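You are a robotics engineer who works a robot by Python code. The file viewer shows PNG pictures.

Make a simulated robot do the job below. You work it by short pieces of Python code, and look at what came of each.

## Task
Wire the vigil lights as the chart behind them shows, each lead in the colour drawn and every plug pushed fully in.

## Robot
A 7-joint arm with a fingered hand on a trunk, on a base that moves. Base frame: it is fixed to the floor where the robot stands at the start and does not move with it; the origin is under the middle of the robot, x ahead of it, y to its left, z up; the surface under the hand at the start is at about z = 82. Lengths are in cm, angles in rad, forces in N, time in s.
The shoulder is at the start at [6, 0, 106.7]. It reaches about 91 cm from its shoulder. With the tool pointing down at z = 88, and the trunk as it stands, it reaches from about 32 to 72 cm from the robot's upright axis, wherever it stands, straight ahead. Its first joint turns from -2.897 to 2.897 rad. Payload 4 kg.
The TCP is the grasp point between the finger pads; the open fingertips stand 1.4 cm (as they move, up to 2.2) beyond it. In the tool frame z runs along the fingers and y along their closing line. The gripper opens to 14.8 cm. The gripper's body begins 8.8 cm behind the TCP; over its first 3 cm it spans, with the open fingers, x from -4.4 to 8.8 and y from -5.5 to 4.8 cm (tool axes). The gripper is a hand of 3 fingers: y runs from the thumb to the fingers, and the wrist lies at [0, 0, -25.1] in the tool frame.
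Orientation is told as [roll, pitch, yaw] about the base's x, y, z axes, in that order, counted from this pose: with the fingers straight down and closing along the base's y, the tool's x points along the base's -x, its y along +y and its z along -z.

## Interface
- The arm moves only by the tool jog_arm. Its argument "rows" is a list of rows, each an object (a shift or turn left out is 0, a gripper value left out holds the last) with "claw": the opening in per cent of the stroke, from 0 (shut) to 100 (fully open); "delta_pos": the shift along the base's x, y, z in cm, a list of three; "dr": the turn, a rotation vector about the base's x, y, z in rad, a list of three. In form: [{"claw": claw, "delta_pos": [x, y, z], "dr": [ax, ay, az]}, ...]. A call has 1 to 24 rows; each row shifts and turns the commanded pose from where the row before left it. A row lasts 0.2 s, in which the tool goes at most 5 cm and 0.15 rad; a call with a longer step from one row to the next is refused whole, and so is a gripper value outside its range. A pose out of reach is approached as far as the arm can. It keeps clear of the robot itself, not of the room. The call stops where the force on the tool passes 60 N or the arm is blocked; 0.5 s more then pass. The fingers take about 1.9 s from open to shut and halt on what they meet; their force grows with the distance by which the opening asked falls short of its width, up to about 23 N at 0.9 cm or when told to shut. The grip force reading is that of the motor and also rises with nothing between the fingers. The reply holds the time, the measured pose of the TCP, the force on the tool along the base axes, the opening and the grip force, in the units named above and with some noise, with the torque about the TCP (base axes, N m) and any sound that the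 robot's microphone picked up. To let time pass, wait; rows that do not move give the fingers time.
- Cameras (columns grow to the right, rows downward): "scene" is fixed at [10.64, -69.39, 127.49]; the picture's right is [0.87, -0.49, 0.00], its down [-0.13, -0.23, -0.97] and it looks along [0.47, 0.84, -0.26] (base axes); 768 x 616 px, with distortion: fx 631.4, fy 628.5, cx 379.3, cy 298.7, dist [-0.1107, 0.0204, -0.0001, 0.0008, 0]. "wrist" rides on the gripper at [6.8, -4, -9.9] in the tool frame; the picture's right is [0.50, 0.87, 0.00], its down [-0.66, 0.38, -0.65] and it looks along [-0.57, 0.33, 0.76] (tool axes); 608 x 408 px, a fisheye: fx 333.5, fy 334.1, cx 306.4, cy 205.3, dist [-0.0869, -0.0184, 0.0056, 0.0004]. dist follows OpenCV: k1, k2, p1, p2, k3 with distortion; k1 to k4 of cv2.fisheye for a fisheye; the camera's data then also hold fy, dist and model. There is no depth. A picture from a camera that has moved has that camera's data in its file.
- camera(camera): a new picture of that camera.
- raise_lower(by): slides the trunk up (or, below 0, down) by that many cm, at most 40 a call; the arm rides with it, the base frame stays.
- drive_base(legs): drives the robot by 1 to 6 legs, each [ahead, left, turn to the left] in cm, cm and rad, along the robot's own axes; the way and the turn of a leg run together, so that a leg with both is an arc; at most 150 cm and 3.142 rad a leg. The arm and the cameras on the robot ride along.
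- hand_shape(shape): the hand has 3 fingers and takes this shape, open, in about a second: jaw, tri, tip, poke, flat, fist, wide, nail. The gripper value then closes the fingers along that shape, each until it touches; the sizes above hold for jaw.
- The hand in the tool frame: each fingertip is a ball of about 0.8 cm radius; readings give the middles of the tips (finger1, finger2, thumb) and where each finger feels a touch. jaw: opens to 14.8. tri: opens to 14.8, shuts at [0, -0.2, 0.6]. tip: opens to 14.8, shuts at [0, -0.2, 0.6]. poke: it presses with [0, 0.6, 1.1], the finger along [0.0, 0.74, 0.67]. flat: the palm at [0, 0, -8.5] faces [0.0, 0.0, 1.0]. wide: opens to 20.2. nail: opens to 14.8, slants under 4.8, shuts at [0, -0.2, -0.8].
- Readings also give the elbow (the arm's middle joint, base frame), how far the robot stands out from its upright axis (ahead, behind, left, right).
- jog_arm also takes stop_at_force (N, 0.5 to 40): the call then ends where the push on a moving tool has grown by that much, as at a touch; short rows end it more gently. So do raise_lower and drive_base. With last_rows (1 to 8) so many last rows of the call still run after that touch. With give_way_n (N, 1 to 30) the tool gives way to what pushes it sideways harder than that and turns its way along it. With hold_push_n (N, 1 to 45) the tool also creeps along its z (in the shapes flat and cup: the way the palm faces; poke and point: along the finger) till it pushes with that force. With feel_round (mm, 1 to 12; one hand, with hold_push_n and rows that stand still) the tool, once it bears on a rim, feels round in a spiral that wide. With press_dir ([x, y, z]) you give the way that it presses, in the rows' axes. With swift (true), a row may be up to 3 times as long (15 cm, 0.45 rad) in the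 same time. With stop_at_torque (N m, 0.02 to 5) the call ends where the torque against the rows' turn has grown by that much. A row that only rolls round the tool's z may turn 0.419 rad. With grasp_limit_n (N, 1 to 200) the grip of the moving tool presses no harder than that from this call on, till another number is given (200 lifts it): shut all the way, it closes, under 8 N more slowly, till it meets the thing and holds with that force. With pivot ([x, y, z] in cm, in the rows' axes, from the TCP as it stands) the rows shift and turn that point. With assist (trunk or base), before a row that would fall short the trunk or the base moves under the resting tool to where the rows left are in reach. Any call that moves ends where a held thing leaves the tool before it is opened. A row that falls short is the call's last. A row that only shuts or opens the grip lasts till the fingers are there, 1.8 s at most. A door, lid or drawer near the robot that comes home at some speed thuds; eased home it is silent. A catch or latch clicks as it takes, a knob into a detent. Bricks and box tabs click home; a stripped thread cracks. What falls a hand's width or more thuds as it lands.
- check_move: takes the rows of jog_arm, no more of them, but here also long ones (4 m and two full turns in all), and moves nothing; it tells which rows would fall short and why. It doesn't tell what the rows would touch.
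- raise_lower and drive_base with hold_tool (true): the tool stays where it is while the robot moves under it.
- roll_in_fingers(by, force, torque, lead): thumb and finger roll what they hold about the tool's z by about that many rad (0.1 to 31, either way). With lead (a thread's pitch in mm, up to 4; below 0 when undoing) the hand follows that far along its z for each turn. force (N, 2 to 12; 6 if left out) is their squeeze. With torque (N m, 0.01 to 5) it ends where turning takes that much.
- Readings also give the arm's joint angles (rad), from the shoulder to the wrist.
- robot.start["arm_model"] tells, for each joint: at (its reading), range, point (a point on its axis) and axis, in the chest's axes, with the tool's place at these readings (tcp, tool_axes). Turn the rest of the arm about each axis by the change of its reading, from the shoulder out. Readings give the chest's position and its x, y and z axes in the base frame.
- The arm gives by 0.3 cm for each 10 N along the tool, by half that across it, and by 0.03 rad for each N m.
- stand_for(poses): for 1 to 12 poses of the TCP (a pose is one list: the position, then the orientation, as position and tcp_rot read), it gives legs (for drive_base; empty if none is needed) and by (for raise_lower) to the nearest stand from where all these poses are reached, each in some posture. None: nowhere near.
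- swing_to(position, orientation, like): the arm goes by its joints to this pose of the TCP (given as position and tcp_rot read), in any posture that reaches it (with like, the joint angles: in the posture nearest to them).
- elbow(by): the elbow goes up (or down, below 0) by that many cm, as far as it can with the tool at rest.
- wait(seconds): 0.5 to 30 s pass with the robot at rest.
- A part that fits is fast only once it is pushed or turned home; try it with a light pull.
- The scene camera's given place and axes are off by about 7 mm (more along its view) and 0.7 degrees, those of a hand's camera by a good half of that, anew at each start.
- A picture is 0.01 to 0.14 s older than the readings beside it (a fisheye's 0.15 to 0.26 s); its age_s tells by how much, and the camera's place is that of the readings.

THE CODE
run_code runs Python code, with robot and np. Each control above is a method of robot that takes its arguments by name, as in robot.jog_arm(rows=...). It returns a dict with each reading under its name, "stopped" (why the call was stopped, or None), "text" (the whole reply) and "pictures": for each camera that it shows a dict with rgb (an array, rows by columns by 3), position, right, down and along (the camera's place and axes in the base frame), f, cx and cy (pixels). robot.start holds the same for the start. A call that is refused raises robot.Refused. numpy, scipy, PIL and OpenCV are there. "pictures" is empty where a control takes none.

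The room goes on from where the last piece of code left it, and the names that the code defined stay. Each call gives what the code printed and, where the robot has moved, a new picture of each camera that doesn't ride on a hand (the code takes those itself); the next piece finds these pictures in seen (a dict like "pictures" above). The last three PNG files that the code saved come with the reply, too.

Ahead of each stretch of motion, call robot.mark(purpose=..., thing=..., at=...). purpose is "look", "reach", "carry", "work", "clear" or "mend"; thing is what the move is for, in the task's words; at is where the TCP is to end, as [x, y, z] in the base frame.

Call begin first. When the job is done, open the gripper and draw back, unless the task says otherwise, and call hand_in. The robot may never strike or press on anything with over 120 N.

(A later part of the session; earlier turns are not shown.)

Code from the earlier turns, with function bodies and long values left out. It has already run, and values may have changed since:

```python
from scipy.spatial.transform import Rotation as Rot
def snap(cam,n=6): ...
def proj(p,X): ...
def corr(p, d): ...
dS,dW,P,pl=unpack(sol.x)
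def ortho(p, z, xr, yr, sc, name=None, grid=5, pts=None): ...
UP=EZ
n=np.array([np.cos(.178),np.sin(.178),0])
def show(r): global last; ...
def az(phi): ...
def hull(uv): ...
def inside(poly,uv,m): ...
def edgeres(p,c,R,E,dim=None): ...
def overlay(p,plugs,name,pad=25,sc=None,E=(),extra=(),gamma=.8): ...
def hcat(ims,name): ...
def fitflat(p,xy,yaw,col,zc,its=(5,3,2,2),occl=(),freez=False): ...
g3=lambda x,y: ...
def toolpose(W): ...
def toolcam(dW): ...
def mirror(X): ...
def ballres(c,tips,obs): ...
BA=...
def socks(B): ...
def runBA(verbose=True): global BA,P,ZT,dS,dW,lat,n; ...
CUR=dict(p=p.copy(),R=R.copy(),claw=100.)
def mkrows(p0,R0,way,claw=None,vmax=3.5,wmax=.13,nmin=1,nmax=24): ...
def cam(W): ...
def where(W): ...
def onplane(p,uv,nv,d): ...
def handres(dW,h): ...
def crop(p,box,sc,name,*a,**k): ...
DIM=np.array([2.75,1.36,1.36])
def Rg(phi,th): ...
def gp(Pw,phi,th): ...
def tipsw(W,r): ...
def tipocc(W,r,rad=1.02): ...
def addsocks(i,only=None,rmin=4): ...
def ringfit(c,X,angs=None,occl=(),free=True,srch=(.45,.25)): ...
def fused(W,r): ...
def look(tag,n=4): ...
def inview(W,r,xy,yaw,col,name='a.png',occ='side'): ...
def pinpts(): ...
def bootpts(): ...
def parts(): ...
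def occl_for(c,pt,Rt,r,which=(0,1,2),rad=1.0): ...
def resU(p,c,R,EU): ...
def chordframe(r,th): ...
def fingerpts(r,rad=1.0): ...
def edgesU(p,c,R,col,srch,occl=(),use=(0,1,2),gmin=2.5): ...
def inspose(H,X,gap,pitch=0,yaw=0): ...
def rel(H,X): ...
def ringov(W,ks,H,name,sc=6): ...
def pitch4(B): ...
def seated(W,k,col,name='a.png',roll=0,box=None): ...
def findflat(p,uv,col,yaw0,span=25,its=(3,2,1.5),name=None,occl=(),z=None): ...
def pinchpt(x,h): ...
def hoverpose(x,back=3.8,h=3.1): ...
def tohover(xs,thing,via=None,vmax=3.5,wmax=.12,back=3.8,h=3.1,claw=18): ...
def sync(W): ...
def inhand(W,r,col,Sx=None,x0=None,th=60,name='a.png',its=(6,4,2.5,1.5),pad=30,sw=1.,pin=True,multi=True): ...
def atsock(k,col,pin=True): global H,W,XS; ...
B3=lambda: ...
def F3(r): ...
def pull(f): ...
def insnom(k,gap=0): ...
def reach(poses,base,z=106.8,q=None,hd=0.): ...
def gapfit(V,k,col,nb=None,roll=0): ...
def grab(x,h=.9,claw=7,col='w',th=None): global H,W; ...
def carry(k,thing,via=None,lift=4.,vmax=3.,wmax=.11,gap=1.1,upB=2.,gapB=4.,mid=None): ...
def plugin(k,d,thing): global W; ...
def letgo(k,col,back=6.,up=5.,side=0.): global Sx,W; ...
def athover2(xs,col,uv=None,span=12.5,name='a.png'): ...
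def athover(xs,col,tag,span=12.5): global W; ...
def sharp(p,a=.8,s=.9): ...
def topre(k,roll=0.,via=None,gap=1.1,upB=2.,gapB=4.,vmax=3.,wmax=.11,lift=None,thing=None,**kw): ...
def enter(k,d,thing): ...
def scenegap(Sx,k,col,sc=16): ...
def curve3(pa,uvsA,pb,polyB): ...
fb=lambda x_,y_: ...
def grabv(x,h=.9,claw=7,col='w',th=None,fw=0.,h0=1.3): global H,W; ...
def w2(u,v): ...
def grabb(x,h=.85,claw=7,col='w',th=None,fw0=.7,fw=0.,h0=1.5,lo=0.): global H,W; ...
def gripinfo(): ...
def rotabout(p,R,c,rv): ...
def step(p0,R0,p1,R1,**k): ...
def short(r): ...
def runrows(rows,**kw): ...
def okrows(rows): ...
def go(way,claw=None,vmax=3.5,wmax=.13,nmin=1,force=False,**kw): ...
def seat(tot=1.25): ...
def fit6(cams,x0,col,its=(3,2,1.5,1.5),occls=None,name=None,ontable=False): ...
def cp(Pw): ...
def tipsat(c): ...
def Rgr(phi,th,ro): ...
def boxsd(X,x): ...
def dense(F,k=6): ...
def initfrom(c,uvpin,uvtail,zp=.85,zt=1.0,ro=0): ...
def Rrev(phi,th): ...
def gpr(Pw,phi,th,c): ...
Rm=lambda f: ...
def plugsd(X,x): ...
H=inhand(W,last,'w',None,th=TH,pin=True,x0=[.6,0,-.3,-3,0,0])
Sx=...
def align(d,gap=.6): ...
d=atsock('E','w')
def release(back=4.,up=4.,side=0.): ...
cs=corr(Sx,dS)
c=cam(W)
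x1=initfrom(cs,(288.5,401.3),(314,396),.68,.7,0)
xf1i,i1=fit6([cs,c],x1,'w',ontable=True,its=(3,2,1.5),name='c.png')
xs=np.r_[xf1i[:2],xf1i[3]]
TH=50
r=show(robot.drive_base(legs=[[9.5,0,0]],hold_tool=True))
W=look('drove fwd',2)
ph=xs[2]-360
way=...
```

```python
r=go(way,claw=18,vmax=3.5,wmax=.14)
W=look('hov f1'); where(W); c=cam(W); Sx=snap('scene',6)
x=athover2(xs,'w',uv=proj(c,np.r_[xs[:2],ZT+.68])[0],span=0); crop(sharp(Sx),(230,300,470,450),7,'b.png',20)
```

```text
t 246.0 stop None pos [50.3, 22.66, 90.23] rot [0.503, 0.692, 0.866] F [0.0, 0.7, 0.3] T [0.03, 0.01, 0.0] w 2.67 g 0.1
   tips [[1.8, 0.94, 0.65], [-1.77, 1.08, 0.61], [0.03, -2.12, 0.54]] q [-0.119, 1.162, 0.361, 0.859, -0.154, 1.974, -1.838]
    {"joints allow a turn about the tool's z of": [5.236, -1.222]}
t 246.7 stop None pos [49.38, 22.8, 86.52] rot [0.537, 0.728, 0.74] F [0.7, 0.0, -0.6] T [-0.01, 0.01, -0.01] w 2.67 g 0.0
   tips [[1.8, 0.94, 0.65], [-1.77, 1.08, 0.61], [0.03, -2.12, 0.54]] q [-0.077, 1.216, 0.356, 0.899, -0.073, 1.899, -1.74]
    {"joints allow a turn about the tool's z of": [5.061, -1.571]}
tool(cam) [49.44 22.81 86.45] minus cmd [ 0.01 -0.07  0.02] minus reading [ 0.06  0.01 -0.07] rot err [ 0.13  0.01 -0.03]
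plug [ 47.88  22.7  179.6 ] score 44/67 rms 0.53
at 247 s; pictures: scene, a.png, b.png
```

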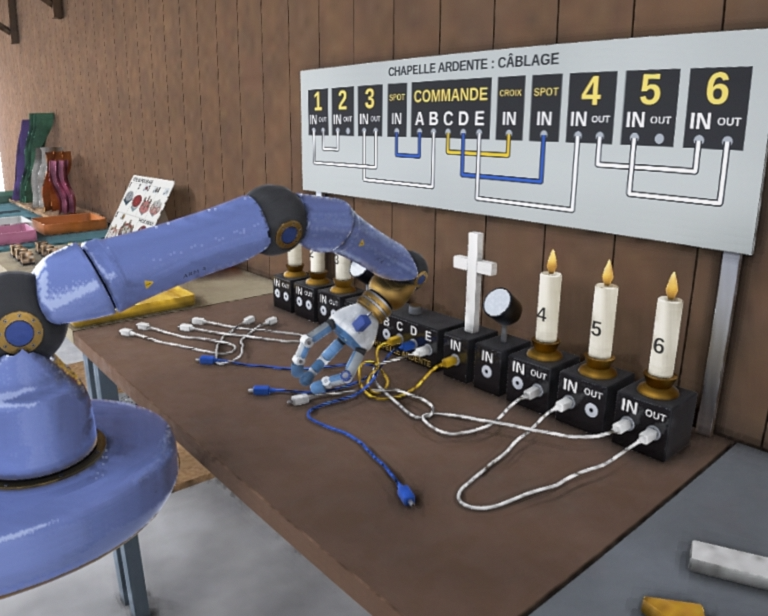

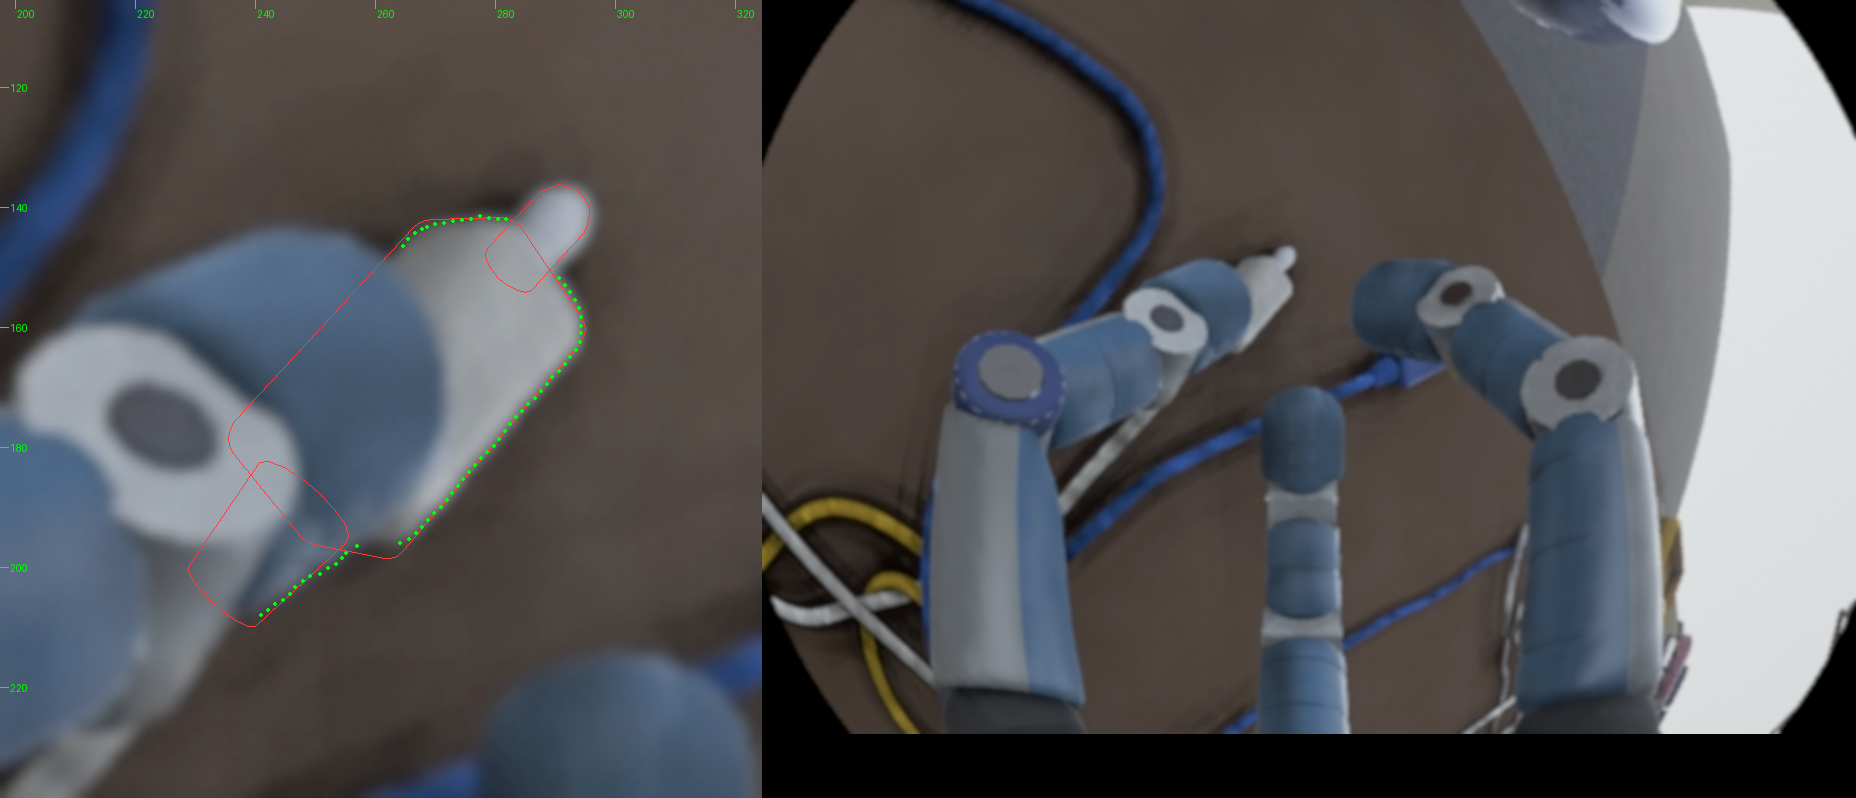

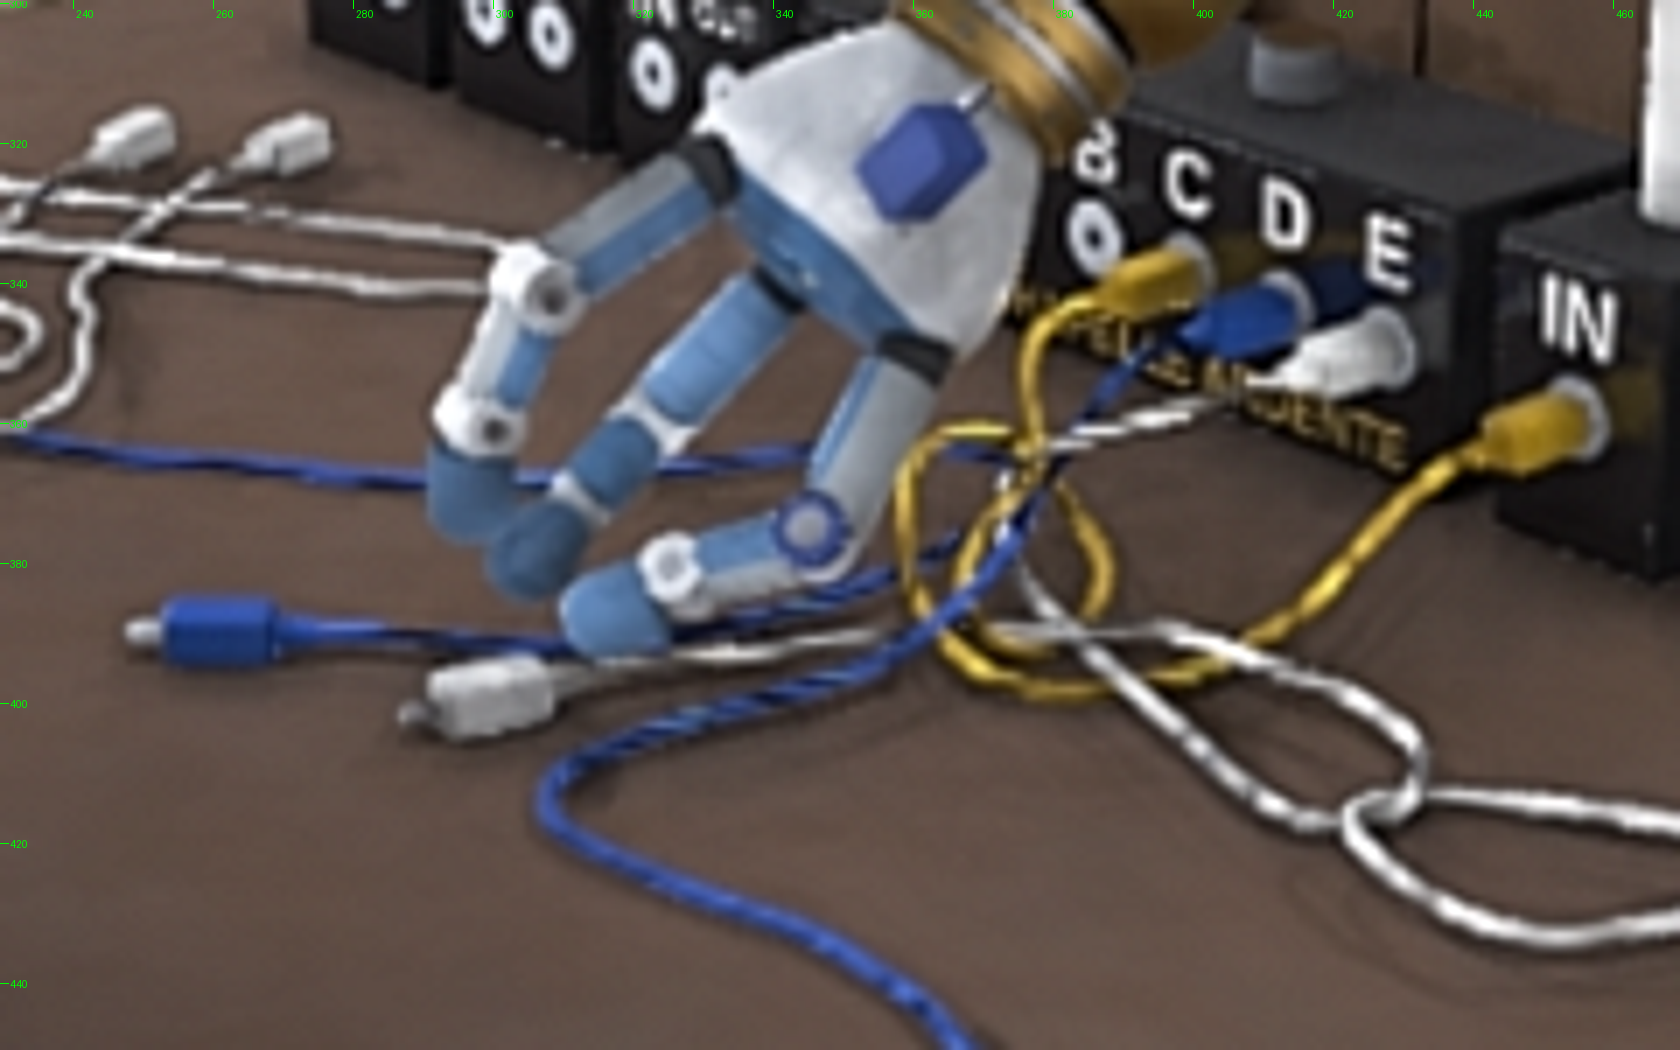

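```python
TH=53
r=grabv(x,h=.88,claw=4.4,col='w',fw=-.1,h0=1.3); gripinfo()
```

```text
t 249.3 stop None pos [48.7, 22.8, 83.91] rot [0.584, 0.764, 0.757] F [0.2, 0.0, -0.4] T [-0.02, -0.01, 0.02] w 1.86 g 8.5
   tips [[0.66, 0.24, 0.1], [-1.05, 0.8, 0.33], [-0.01, -1.46, 0.51]] q [-0.072, 1.281, 0.353, 0.885, -0.065, 1.897, -1.737]
    {'mean force': [0.32, -0.22, 0.91], 'touch': [[0.07, 0.68, 1.04], [-0.83, 0.21, 0.47], [-0.26, -1.0, 0.35]], "joints allow a turn about the tool's z of": [5.061, -1.571]}
tool(cam) [48.56 22.74 83.89] minus cmd [ 0.03  0.04 -0.02] minus reading [-0.14 -0.06 -0.02] rot err [ 0.01 -0.1  -0.09]
inhand [ 0.85  0.04 -0.35  1.99 -7.03  0.25] sd [0.04 0.04 0.09 1.57 3.39 2.29] n [[34, 29]] score 55 rms 0.22
[47.75 22.73  0.8 ] [-179.47    7.3    -6.52]
plug [47.75 22.73  0.8 ] [-179.47    7.3    -6.52]
   f1 tip in plug [-0.51 -0.06  1.54] touch [ 0.15 -0.66  0.75]
   f2 tip in plug [-0.93 -1.25  0.24] touch [-0.85 -0.62  0.15]
   th tip in plug [-0.84  1.24  0.24] touch [-0.99  0.71  0.27]
at 249 s; pictures: scene, a.png
```

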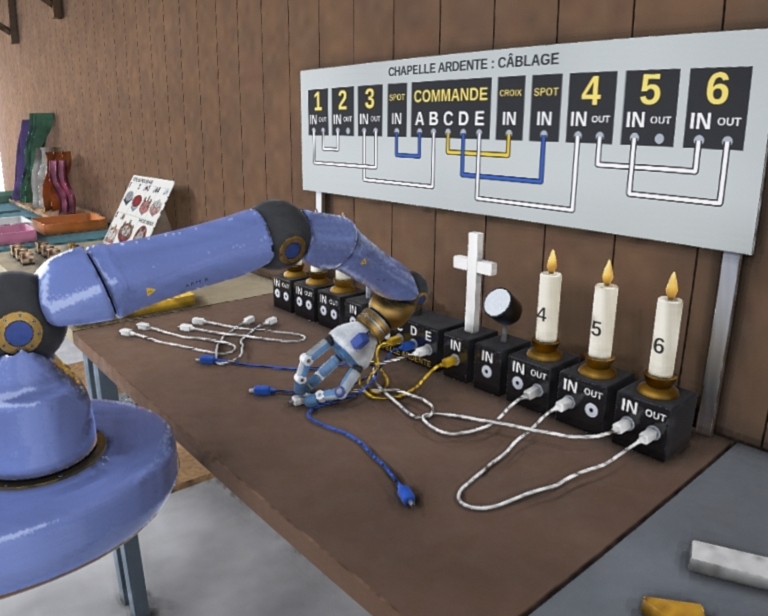

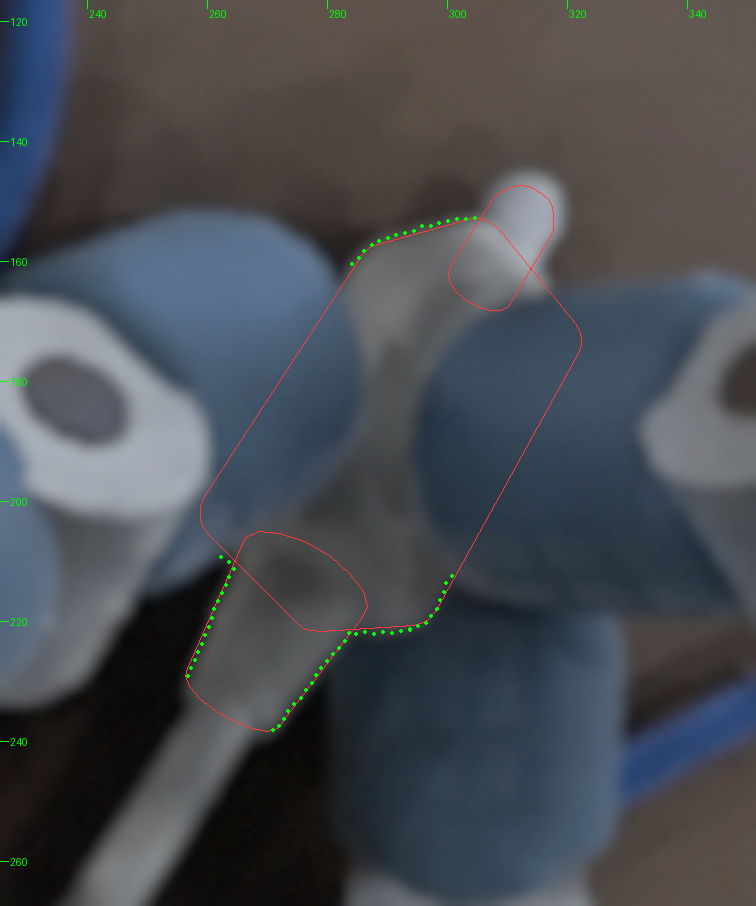

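```python
H=inhand(W,last,'w',None,th=TH,pin=True,x0=H['x'],name=None)
H['roll']=Rot.from_matrix(Rg(0,TH)@H['R']).as_euler('ZYX',degrees=True)[2]-16
pA,RA=inspose(H,P['4I'],1.1); pB,_=inspose(H,P['4I']+UP*2.2,4.5)
robot.mark(purpose='carry',thing='white lead, second plug to candle 4 IN',at=(pA+n*2.05).tolist())
via=[(CUR['p']+UP*3.,CUR['R']),gp([48.6,20,88.5],200,52),gp([51,14,90.5],252,52),gp([56.5,10,91],305,53),gp([63,7.5,90.8],345,54)]
endp=gp([68,5.5,89.8],362,55)
rows=[dict(delta_pos=[0,0,.4]),dict(delta_pos=[0,0,.9])]+mkrows(CUR['p']+UP*1.3,CUR['R'],via+[endp],vmax=2.8,wmax=.135)
full=[dict(delta_pos=[0,0,1.3])]+mkrows(CUR['p']+UP*1.3,CUR['R'],via+[endp,(pB,RA),(pA,RA),(pA+n*2.3,RA)],vmax=2.8,wmax=.135)
print(len(rows))
if okrows(full):
    for i in range(0,len(rows),24):
        r=runrows(rows[i:i+24])
        if r['stopped'] or short(r): break
    Sx=snap('scene',4); crop(sharp(Sx),(190,320,540,520),5,'b.png',20)
```

```text
inhand [ 0.84  0.05 -0.3   4.06 -3.36  0.18] sd [0.04 0.03 0.06 0.95 1.51 2.51] n [[33, 29, 20]] score 68 rms 0.27
28
CHECK: would fall short: row 10, 11 (row 10: joint 5, 7 at its end (1 is at the shoulder); short by 3.6 cm and 0.087 rad; another posture of the arm reaches the last pose; with assist the robot looks for a place from which the rows are in reach)
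fingertips at the last pose, as now bent (base frame): [[77.5, 4.6, 87.4], [77.3, 3.1, 86.6], [77.0, 5.4, 85.7]]
at 249 s; pictures: scene
```

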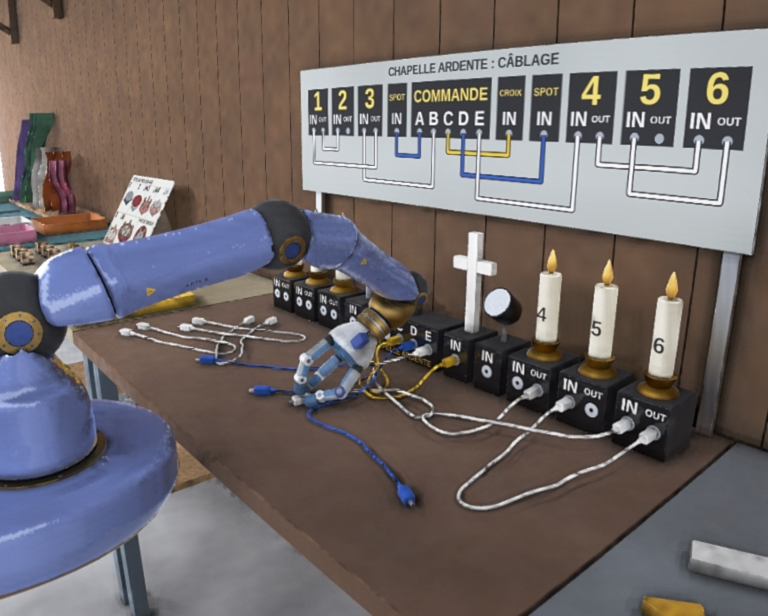

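```python
yawS=np.degrees(BA['line'][1])
def seated(k,roll=0): return np.r_[P[k]-n*(DIM[0]/2+.05),yawS,0,roll]
def clearance(H,k,nbs,r=None):
    p_,R_=inspose(H,P[k],-.95); out=[]
    for tips in ((r or last)['fingertips'],tipsat(14)):
        Fp=fingerpts(dict(fingertips=tips),.9); X=np.concatenate([dense(F,8) for F in Fp])@R_.T+p_
        out.append([round(min(plugsd(X,seated(j,ro)).min() for ro in (-15,0)),2) for j in nbs]+['face %.2f'%(-((X[X[:,2]<90.2]-P[k])@n).max())])
    return out
r0=Rot.from_matrix(Rg(0,TH)@H['R']).as_euler('ZYX',degrees=True)[2]; print(r0)
for ro in (0,-5,-10,-16):
    H['roll']=r0+ro; pA,RA=inspose(H,P['4I'],1.1); pB,_=inspose(H,P['4I']+UP*2.2,4.5)
    full=[dict(delta_pos=[0,0,1.3])]+mkrows(CUR['p']+UP*1.3,CUR['R'],via+[endp,(pB,RA),(pA,RA),(pA+n*2.6,RA)],vmax=4.5,wmax=.2)
    print(ro,clearance(H,'4I',['4O']),len(full),robot.check_move(rows=full)['text'][:200])
```

```text
-6.531390482912112
0 [[np.float64(0.18), 'face 0.66'], [np.float64(0.05), 'face -0.30']] 21 would fall short: row 19, 20 (row 19: joint 5, 7 at its end (1 is at the shoulder); short by 1.1 cm and 0.035 rad; another posture of the arm reaches the last pose; with assist the robot looks for a p
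-5 [[np.float64(0.32), 'face 0.66'], [np.float64(0.12), 'face -0.30']] 21 would fall short: row 19, 20, 21 (row 19: joint 5, 7 at its end (1 is at the shoulder); short by 1.1 cm and 0.035 rad; another posture of the arm reaches the last pose; with assist the robot looks for
-10 [[np.float64(0.45), 'face 0.66'], [np.float64(0.2), 'face -0.30']] 21 would fall short: row 19, 20, 21 (row 19: joint 5, 7 at its end (1 is at the shoulder); short by 1.1 cm and 0.035 rad; another posture of the arm reaches the last pose; with assist the robot looks for
-16 [[np.float64(0.64), 'face 0.66'], [np.float64(0.2), 'face -0.30']] 21 would fall short: row 19, 20 (row 19: joint 5, 7 at its end (1 is at the shoulder); short by 1.0 cm and 0.052 rad; another posture of the arm reaches the last pose; with assist the robot looks for a p
at 249 s; pictures: scene
```

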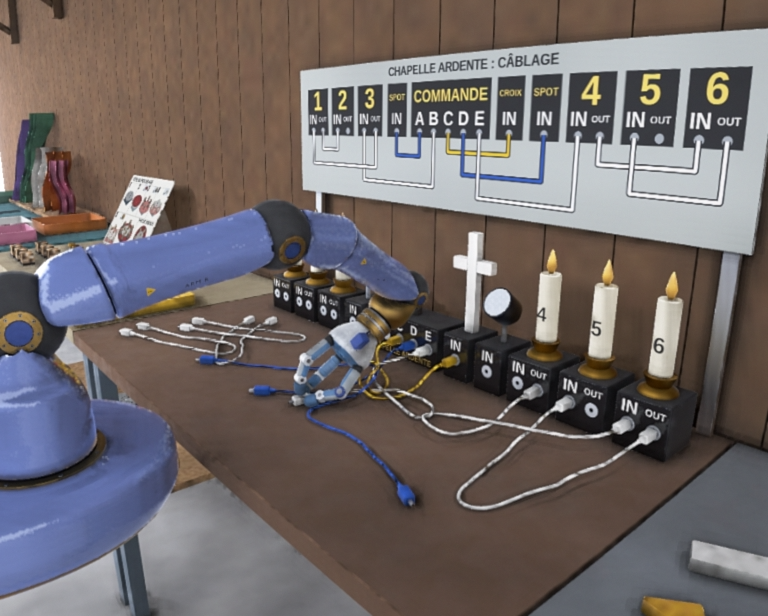

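```python
H['roll']=r0-10; pA,RA=inspose(H,P['4I'],1.1); pB,_=inspose(H,P['4I']+UP*2.2,4.5)
via=[(CUR['p']+UP*3.,CUR['R']),gp([49,21.5,88.5],168,49),gp([51.5,19,91.5],122,47),gp([56.5,14.5,92],68,50),gp([62.5,10,91.3],28,54)]
endp=gp([68,6.3,89.8],14,55)
rows=[dict(delta_pos=[0,0,.4]),dict(delta_pos=[0,0,.9])]+mkrows(CUR['p']+UP*1.3,CUR['R'],via+[endp],vmax=2.8,wmax=.135)
full=[dict(delta_pos=[0,0,1.3])]+mkrows(CUR['p']+UP*1.3,CUR['R'],via+[endp,(pB,RA),(pA,RA),(pA+n*2.6,RA)],vmax=4.5,wmax=.2)
print(len(rows),len(full))
if okrows(full):
    for i in range(0,len(rows),24):
        r=runrows(rows[i:i+24])
        if r['stopped'] or short(r): break
    Sx=snap('scene',4); crop(sharp(Sx),(190,320,540,520),5,'b.png',20)
```

```text
26 20
t 254.6 stop None pos [65.22, 8.07, 91.55] rot [0.608, 0.785, -1.999] F [-0.3, 0.3, -0.8] T [0.02, 0.01, -0.01] w 1.57 g 11.9
   tips [[0.34, -0.03, 0.01], [-0.87, 0.8, 0.37], [-0.01, -1.46, 0.51]] q [0.476, 0.588, 0.312, 2.093, 2.293, 0.475, -1.801]
    {'touch': [[-0.23, 0.16, 0.63], [-0.64, 0.31, 0.36], [-0.15, -1.0, 0.48]], "joints allow a turn about the tool's z of": [5.585, -2.793]}
t 255.5 stop None pos [67.95, 6.48, 90.84] rot [0.618, 0.789, -2.109] F [0.1, 0.9, -0.3] T [0.02, -0.01, -0.02] w 1.58 g 11.8
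   tips [[0.34, -0.03, 0.01], [-0.82, 0.71, 0.39], [-0.01, -1.46, 0.51]] q [0.37, 0.628, 0.22, 2.03, 2.501, 0.468, -1.871]
    {'touch': [[-0.18, 0.14, 0.59], [-0.72, 0.3, 0.39], [-0.12, -1.05, 0.43]], "joints allow a turn about the tool's z of": [5.411, -2.967]}
at 256 s; pictures: scene, b.png
```

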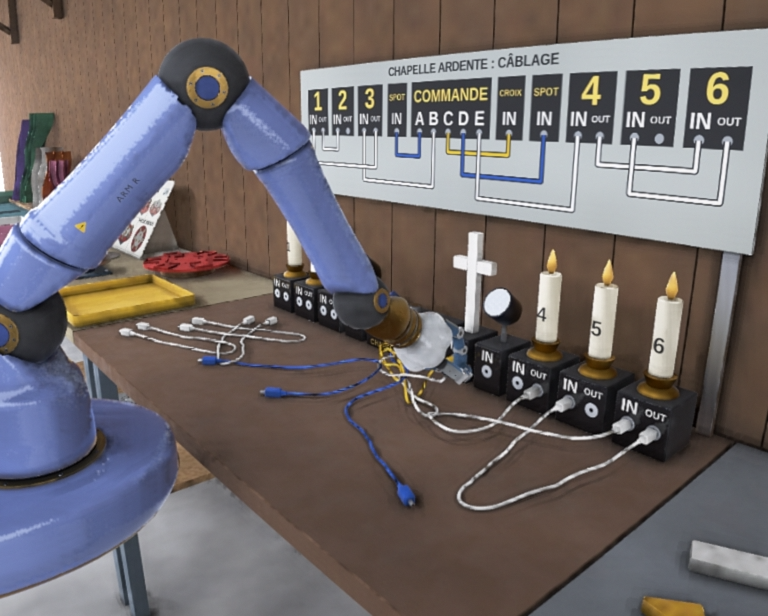

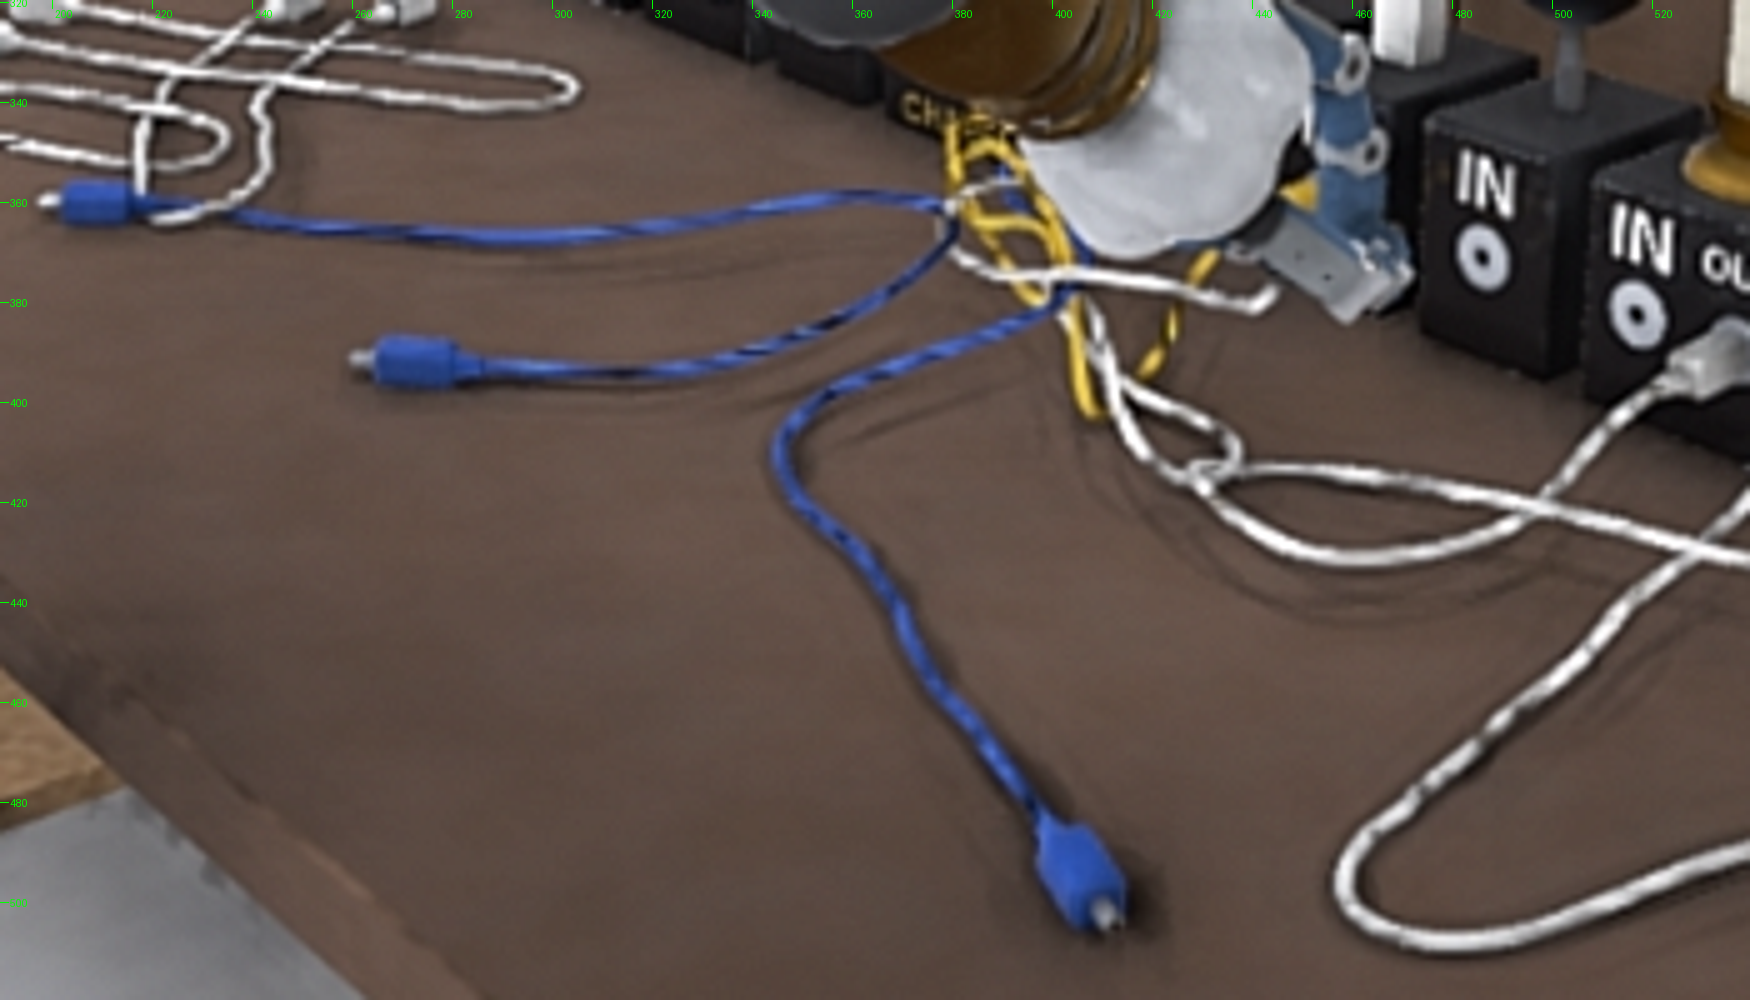

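```python
import inspect
Sx=snap('scene',3)
from PIL import Image
Image.fromarray(np.clip(Sx['rgb'],0,255).astype(np.uint8)).resize((1536,1232),Image.LANCZOS).save('a.png')
```

```text
at 256 s; pictures: a.png
```

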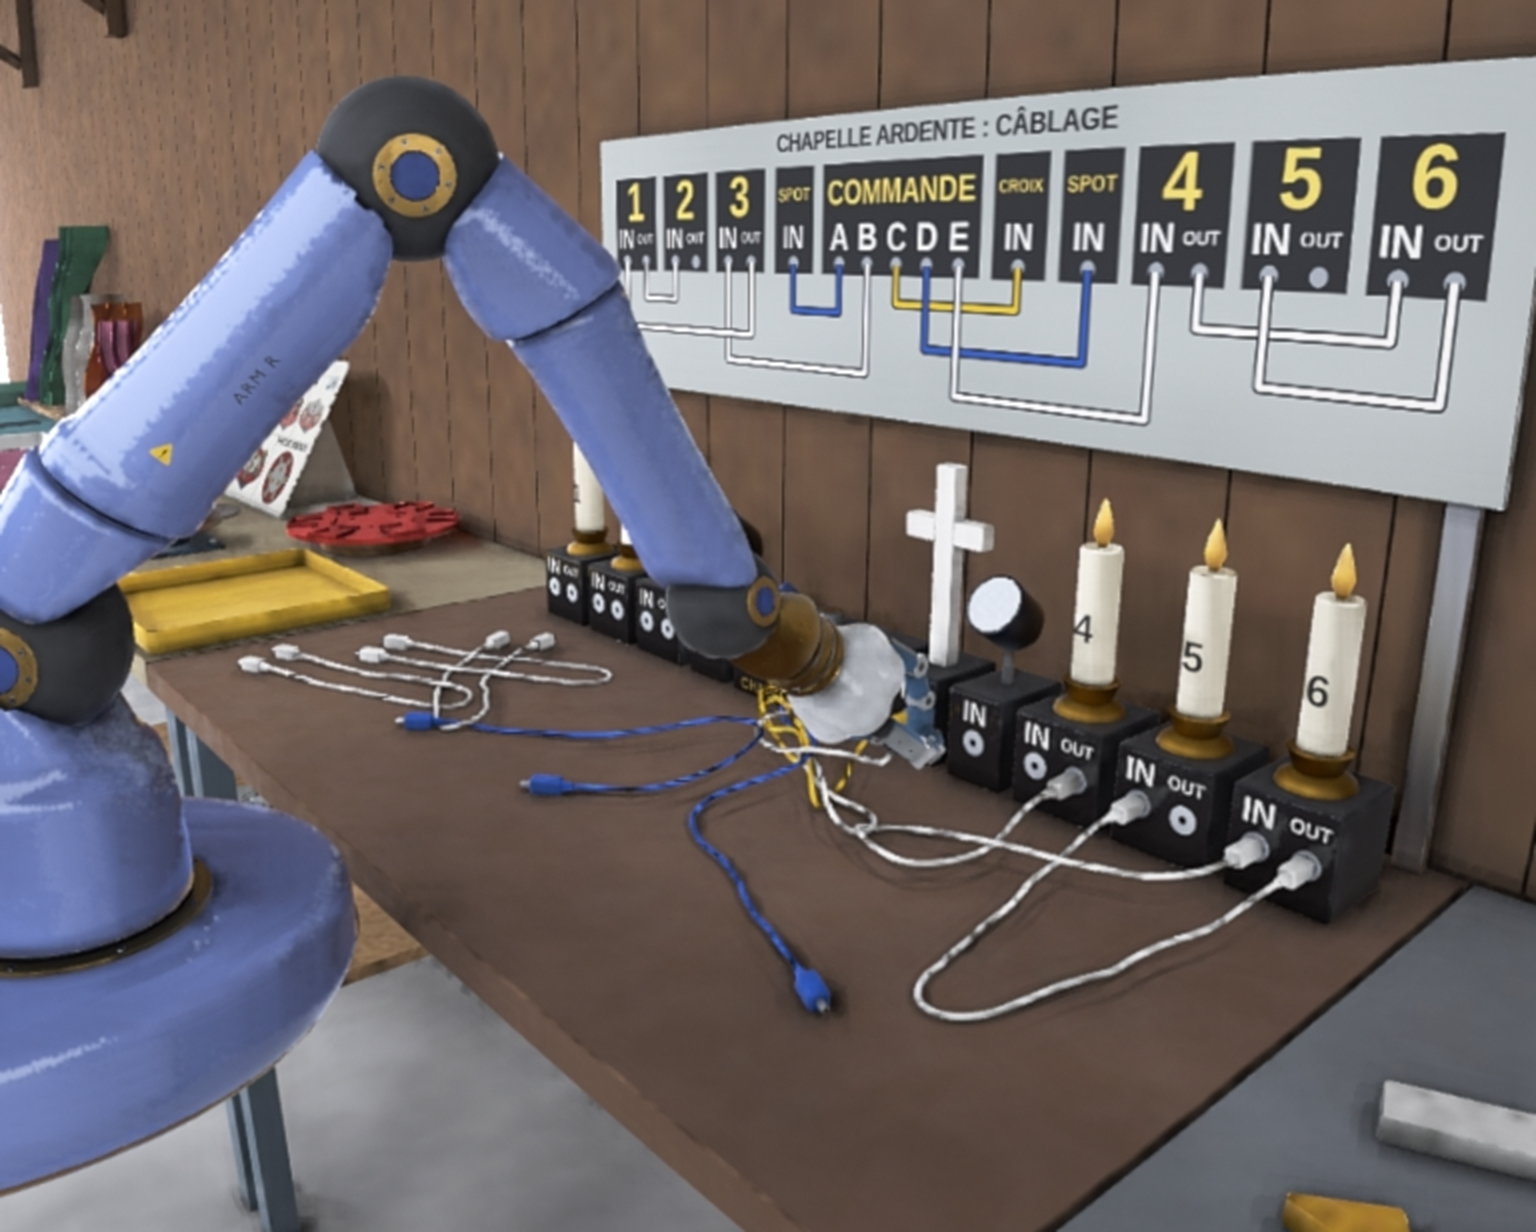

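```python
r=topre('4I',roll=-10,upB=2.2,gapB=4.5,stop_at_force=6)
d=atsock('4I','w')
```

```text
t 259.7 stop None pos [74.89, 3.86, 86.74] rot [0.816, 0.69, -2.093] F [-0.1, 0.6, -0.1] T [0.03, 0.0, -0.04] w 1.63 g 8.2
   tips [[0.2, 0.06, -0.01], [-0.99, 0.83, 0.42], [-0.01, -1.46, 0.51]] q [0.012, 0.836, -0.138, 1.803, 2.831, 0.536, -2.002]
    {'touch': [[-0.38, 0.24, 0.61], [-0.69, 0.28, 0.45], [-0.29, -1.03, 0.44]], "joints allow a turn about the tool's z of": [5.061, -2.793]}
tool(cam) [74.95  3.95 86.73] minus cmd [ 0.09  0.08 -0.12] minus reading [ 0.06  0.09 -0.01] rot err [ 0.04 -0.11 -0.  ]
inhand [  0.8   -0.06  -0.72  -4.77 -10.77   0.7 ] sd [0.05 0.04 0.09 1.15 1.57 2.55] n [[20, 21, 12]] score 39 rms 0.58
ring off [0.06 0.04] R 1.121 rms 0.012
tip rel (in,left,up) [-0.98 -0.51 -0.75] yaw err -8.1 pitch -5.2 roll -15.6
at 260 s; pictures: scene, a.png
```

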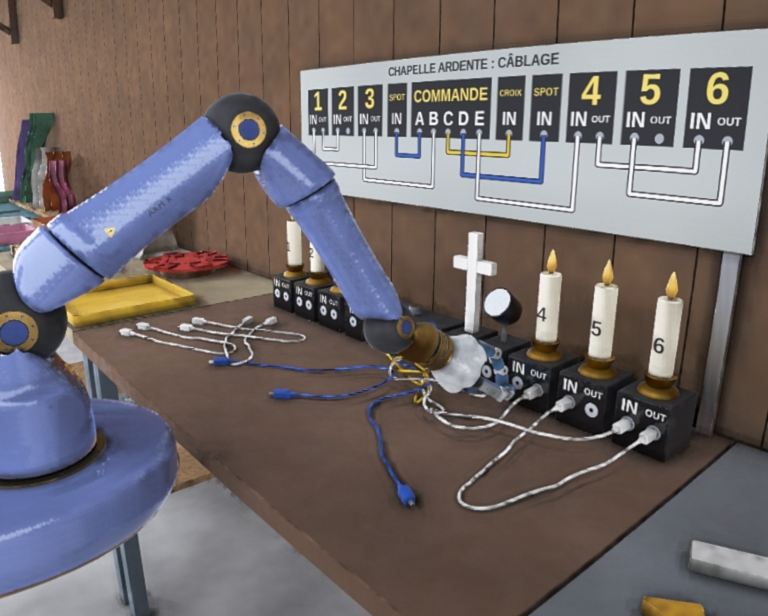

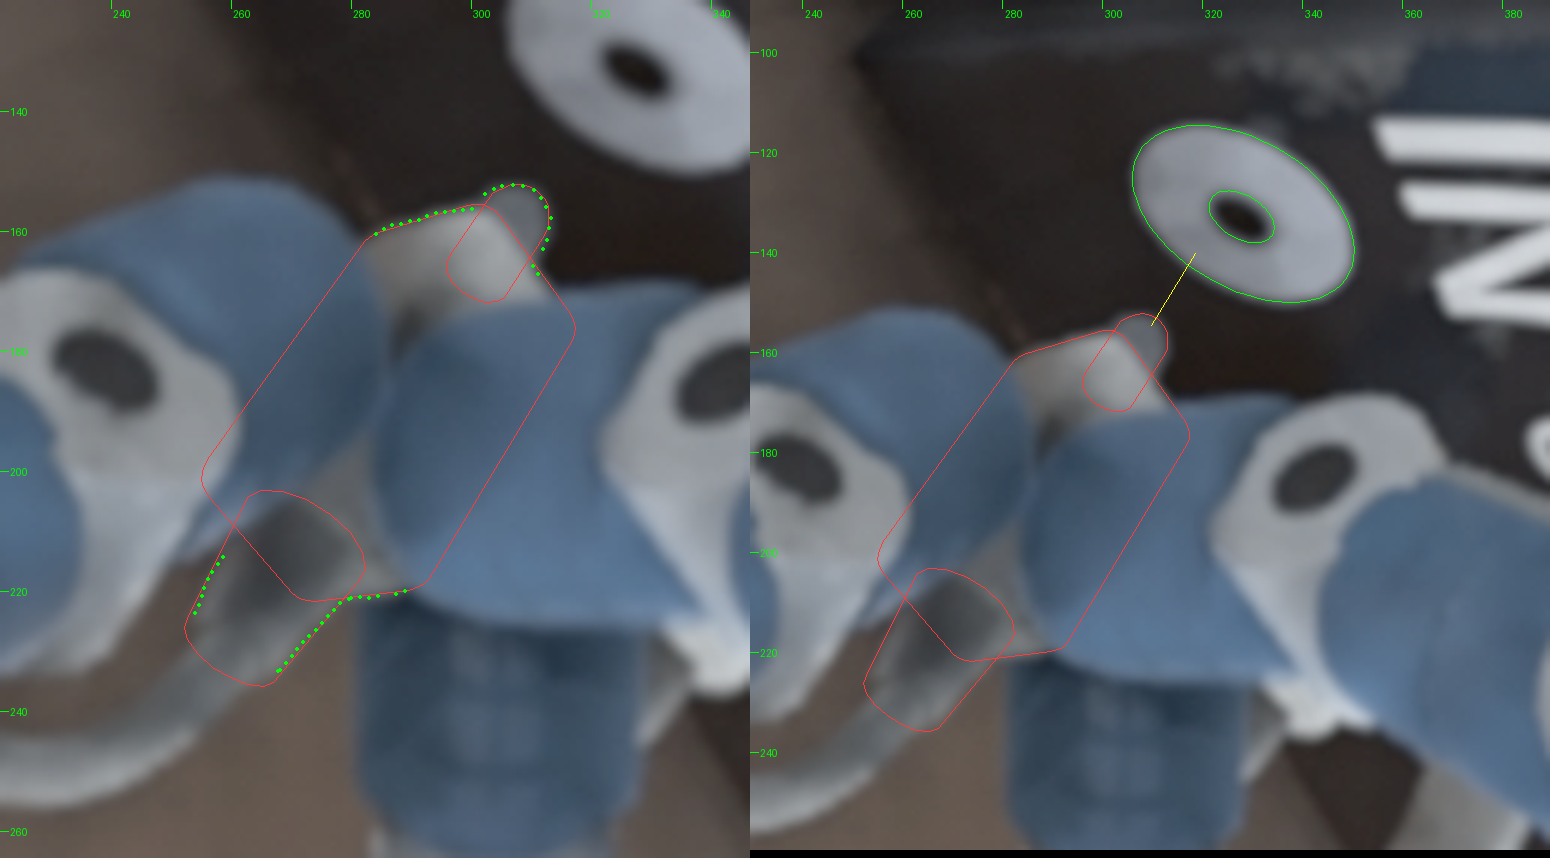

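```python
gripinfo()
Sx=snap('scene',8)
crop(sharp(Sx),(380,330,560,450),9,'b.png',20)
Image.fromarray((255*(W['rgb']/255.)**.8).astype(np.uint8)).resize((1520,1020),Image.BICUBIC).save('c.png')
```

```text
plug [75.91  3.75  3.39] [  2.62   5.23 -15.58]
   f1 tip in plug [-0.99 -0.07  1.47] touch [-0.6  -0.43  0.79]
   f2 tip in plug [-0.82 -1.24  0.59] touch [-0.84 -0.62  0.62]
   th tip in plug [-1.02  1.24  0.52] touch [-1.07  0.73  0.48]
at 260 s; pictures: b.png, c.png
```

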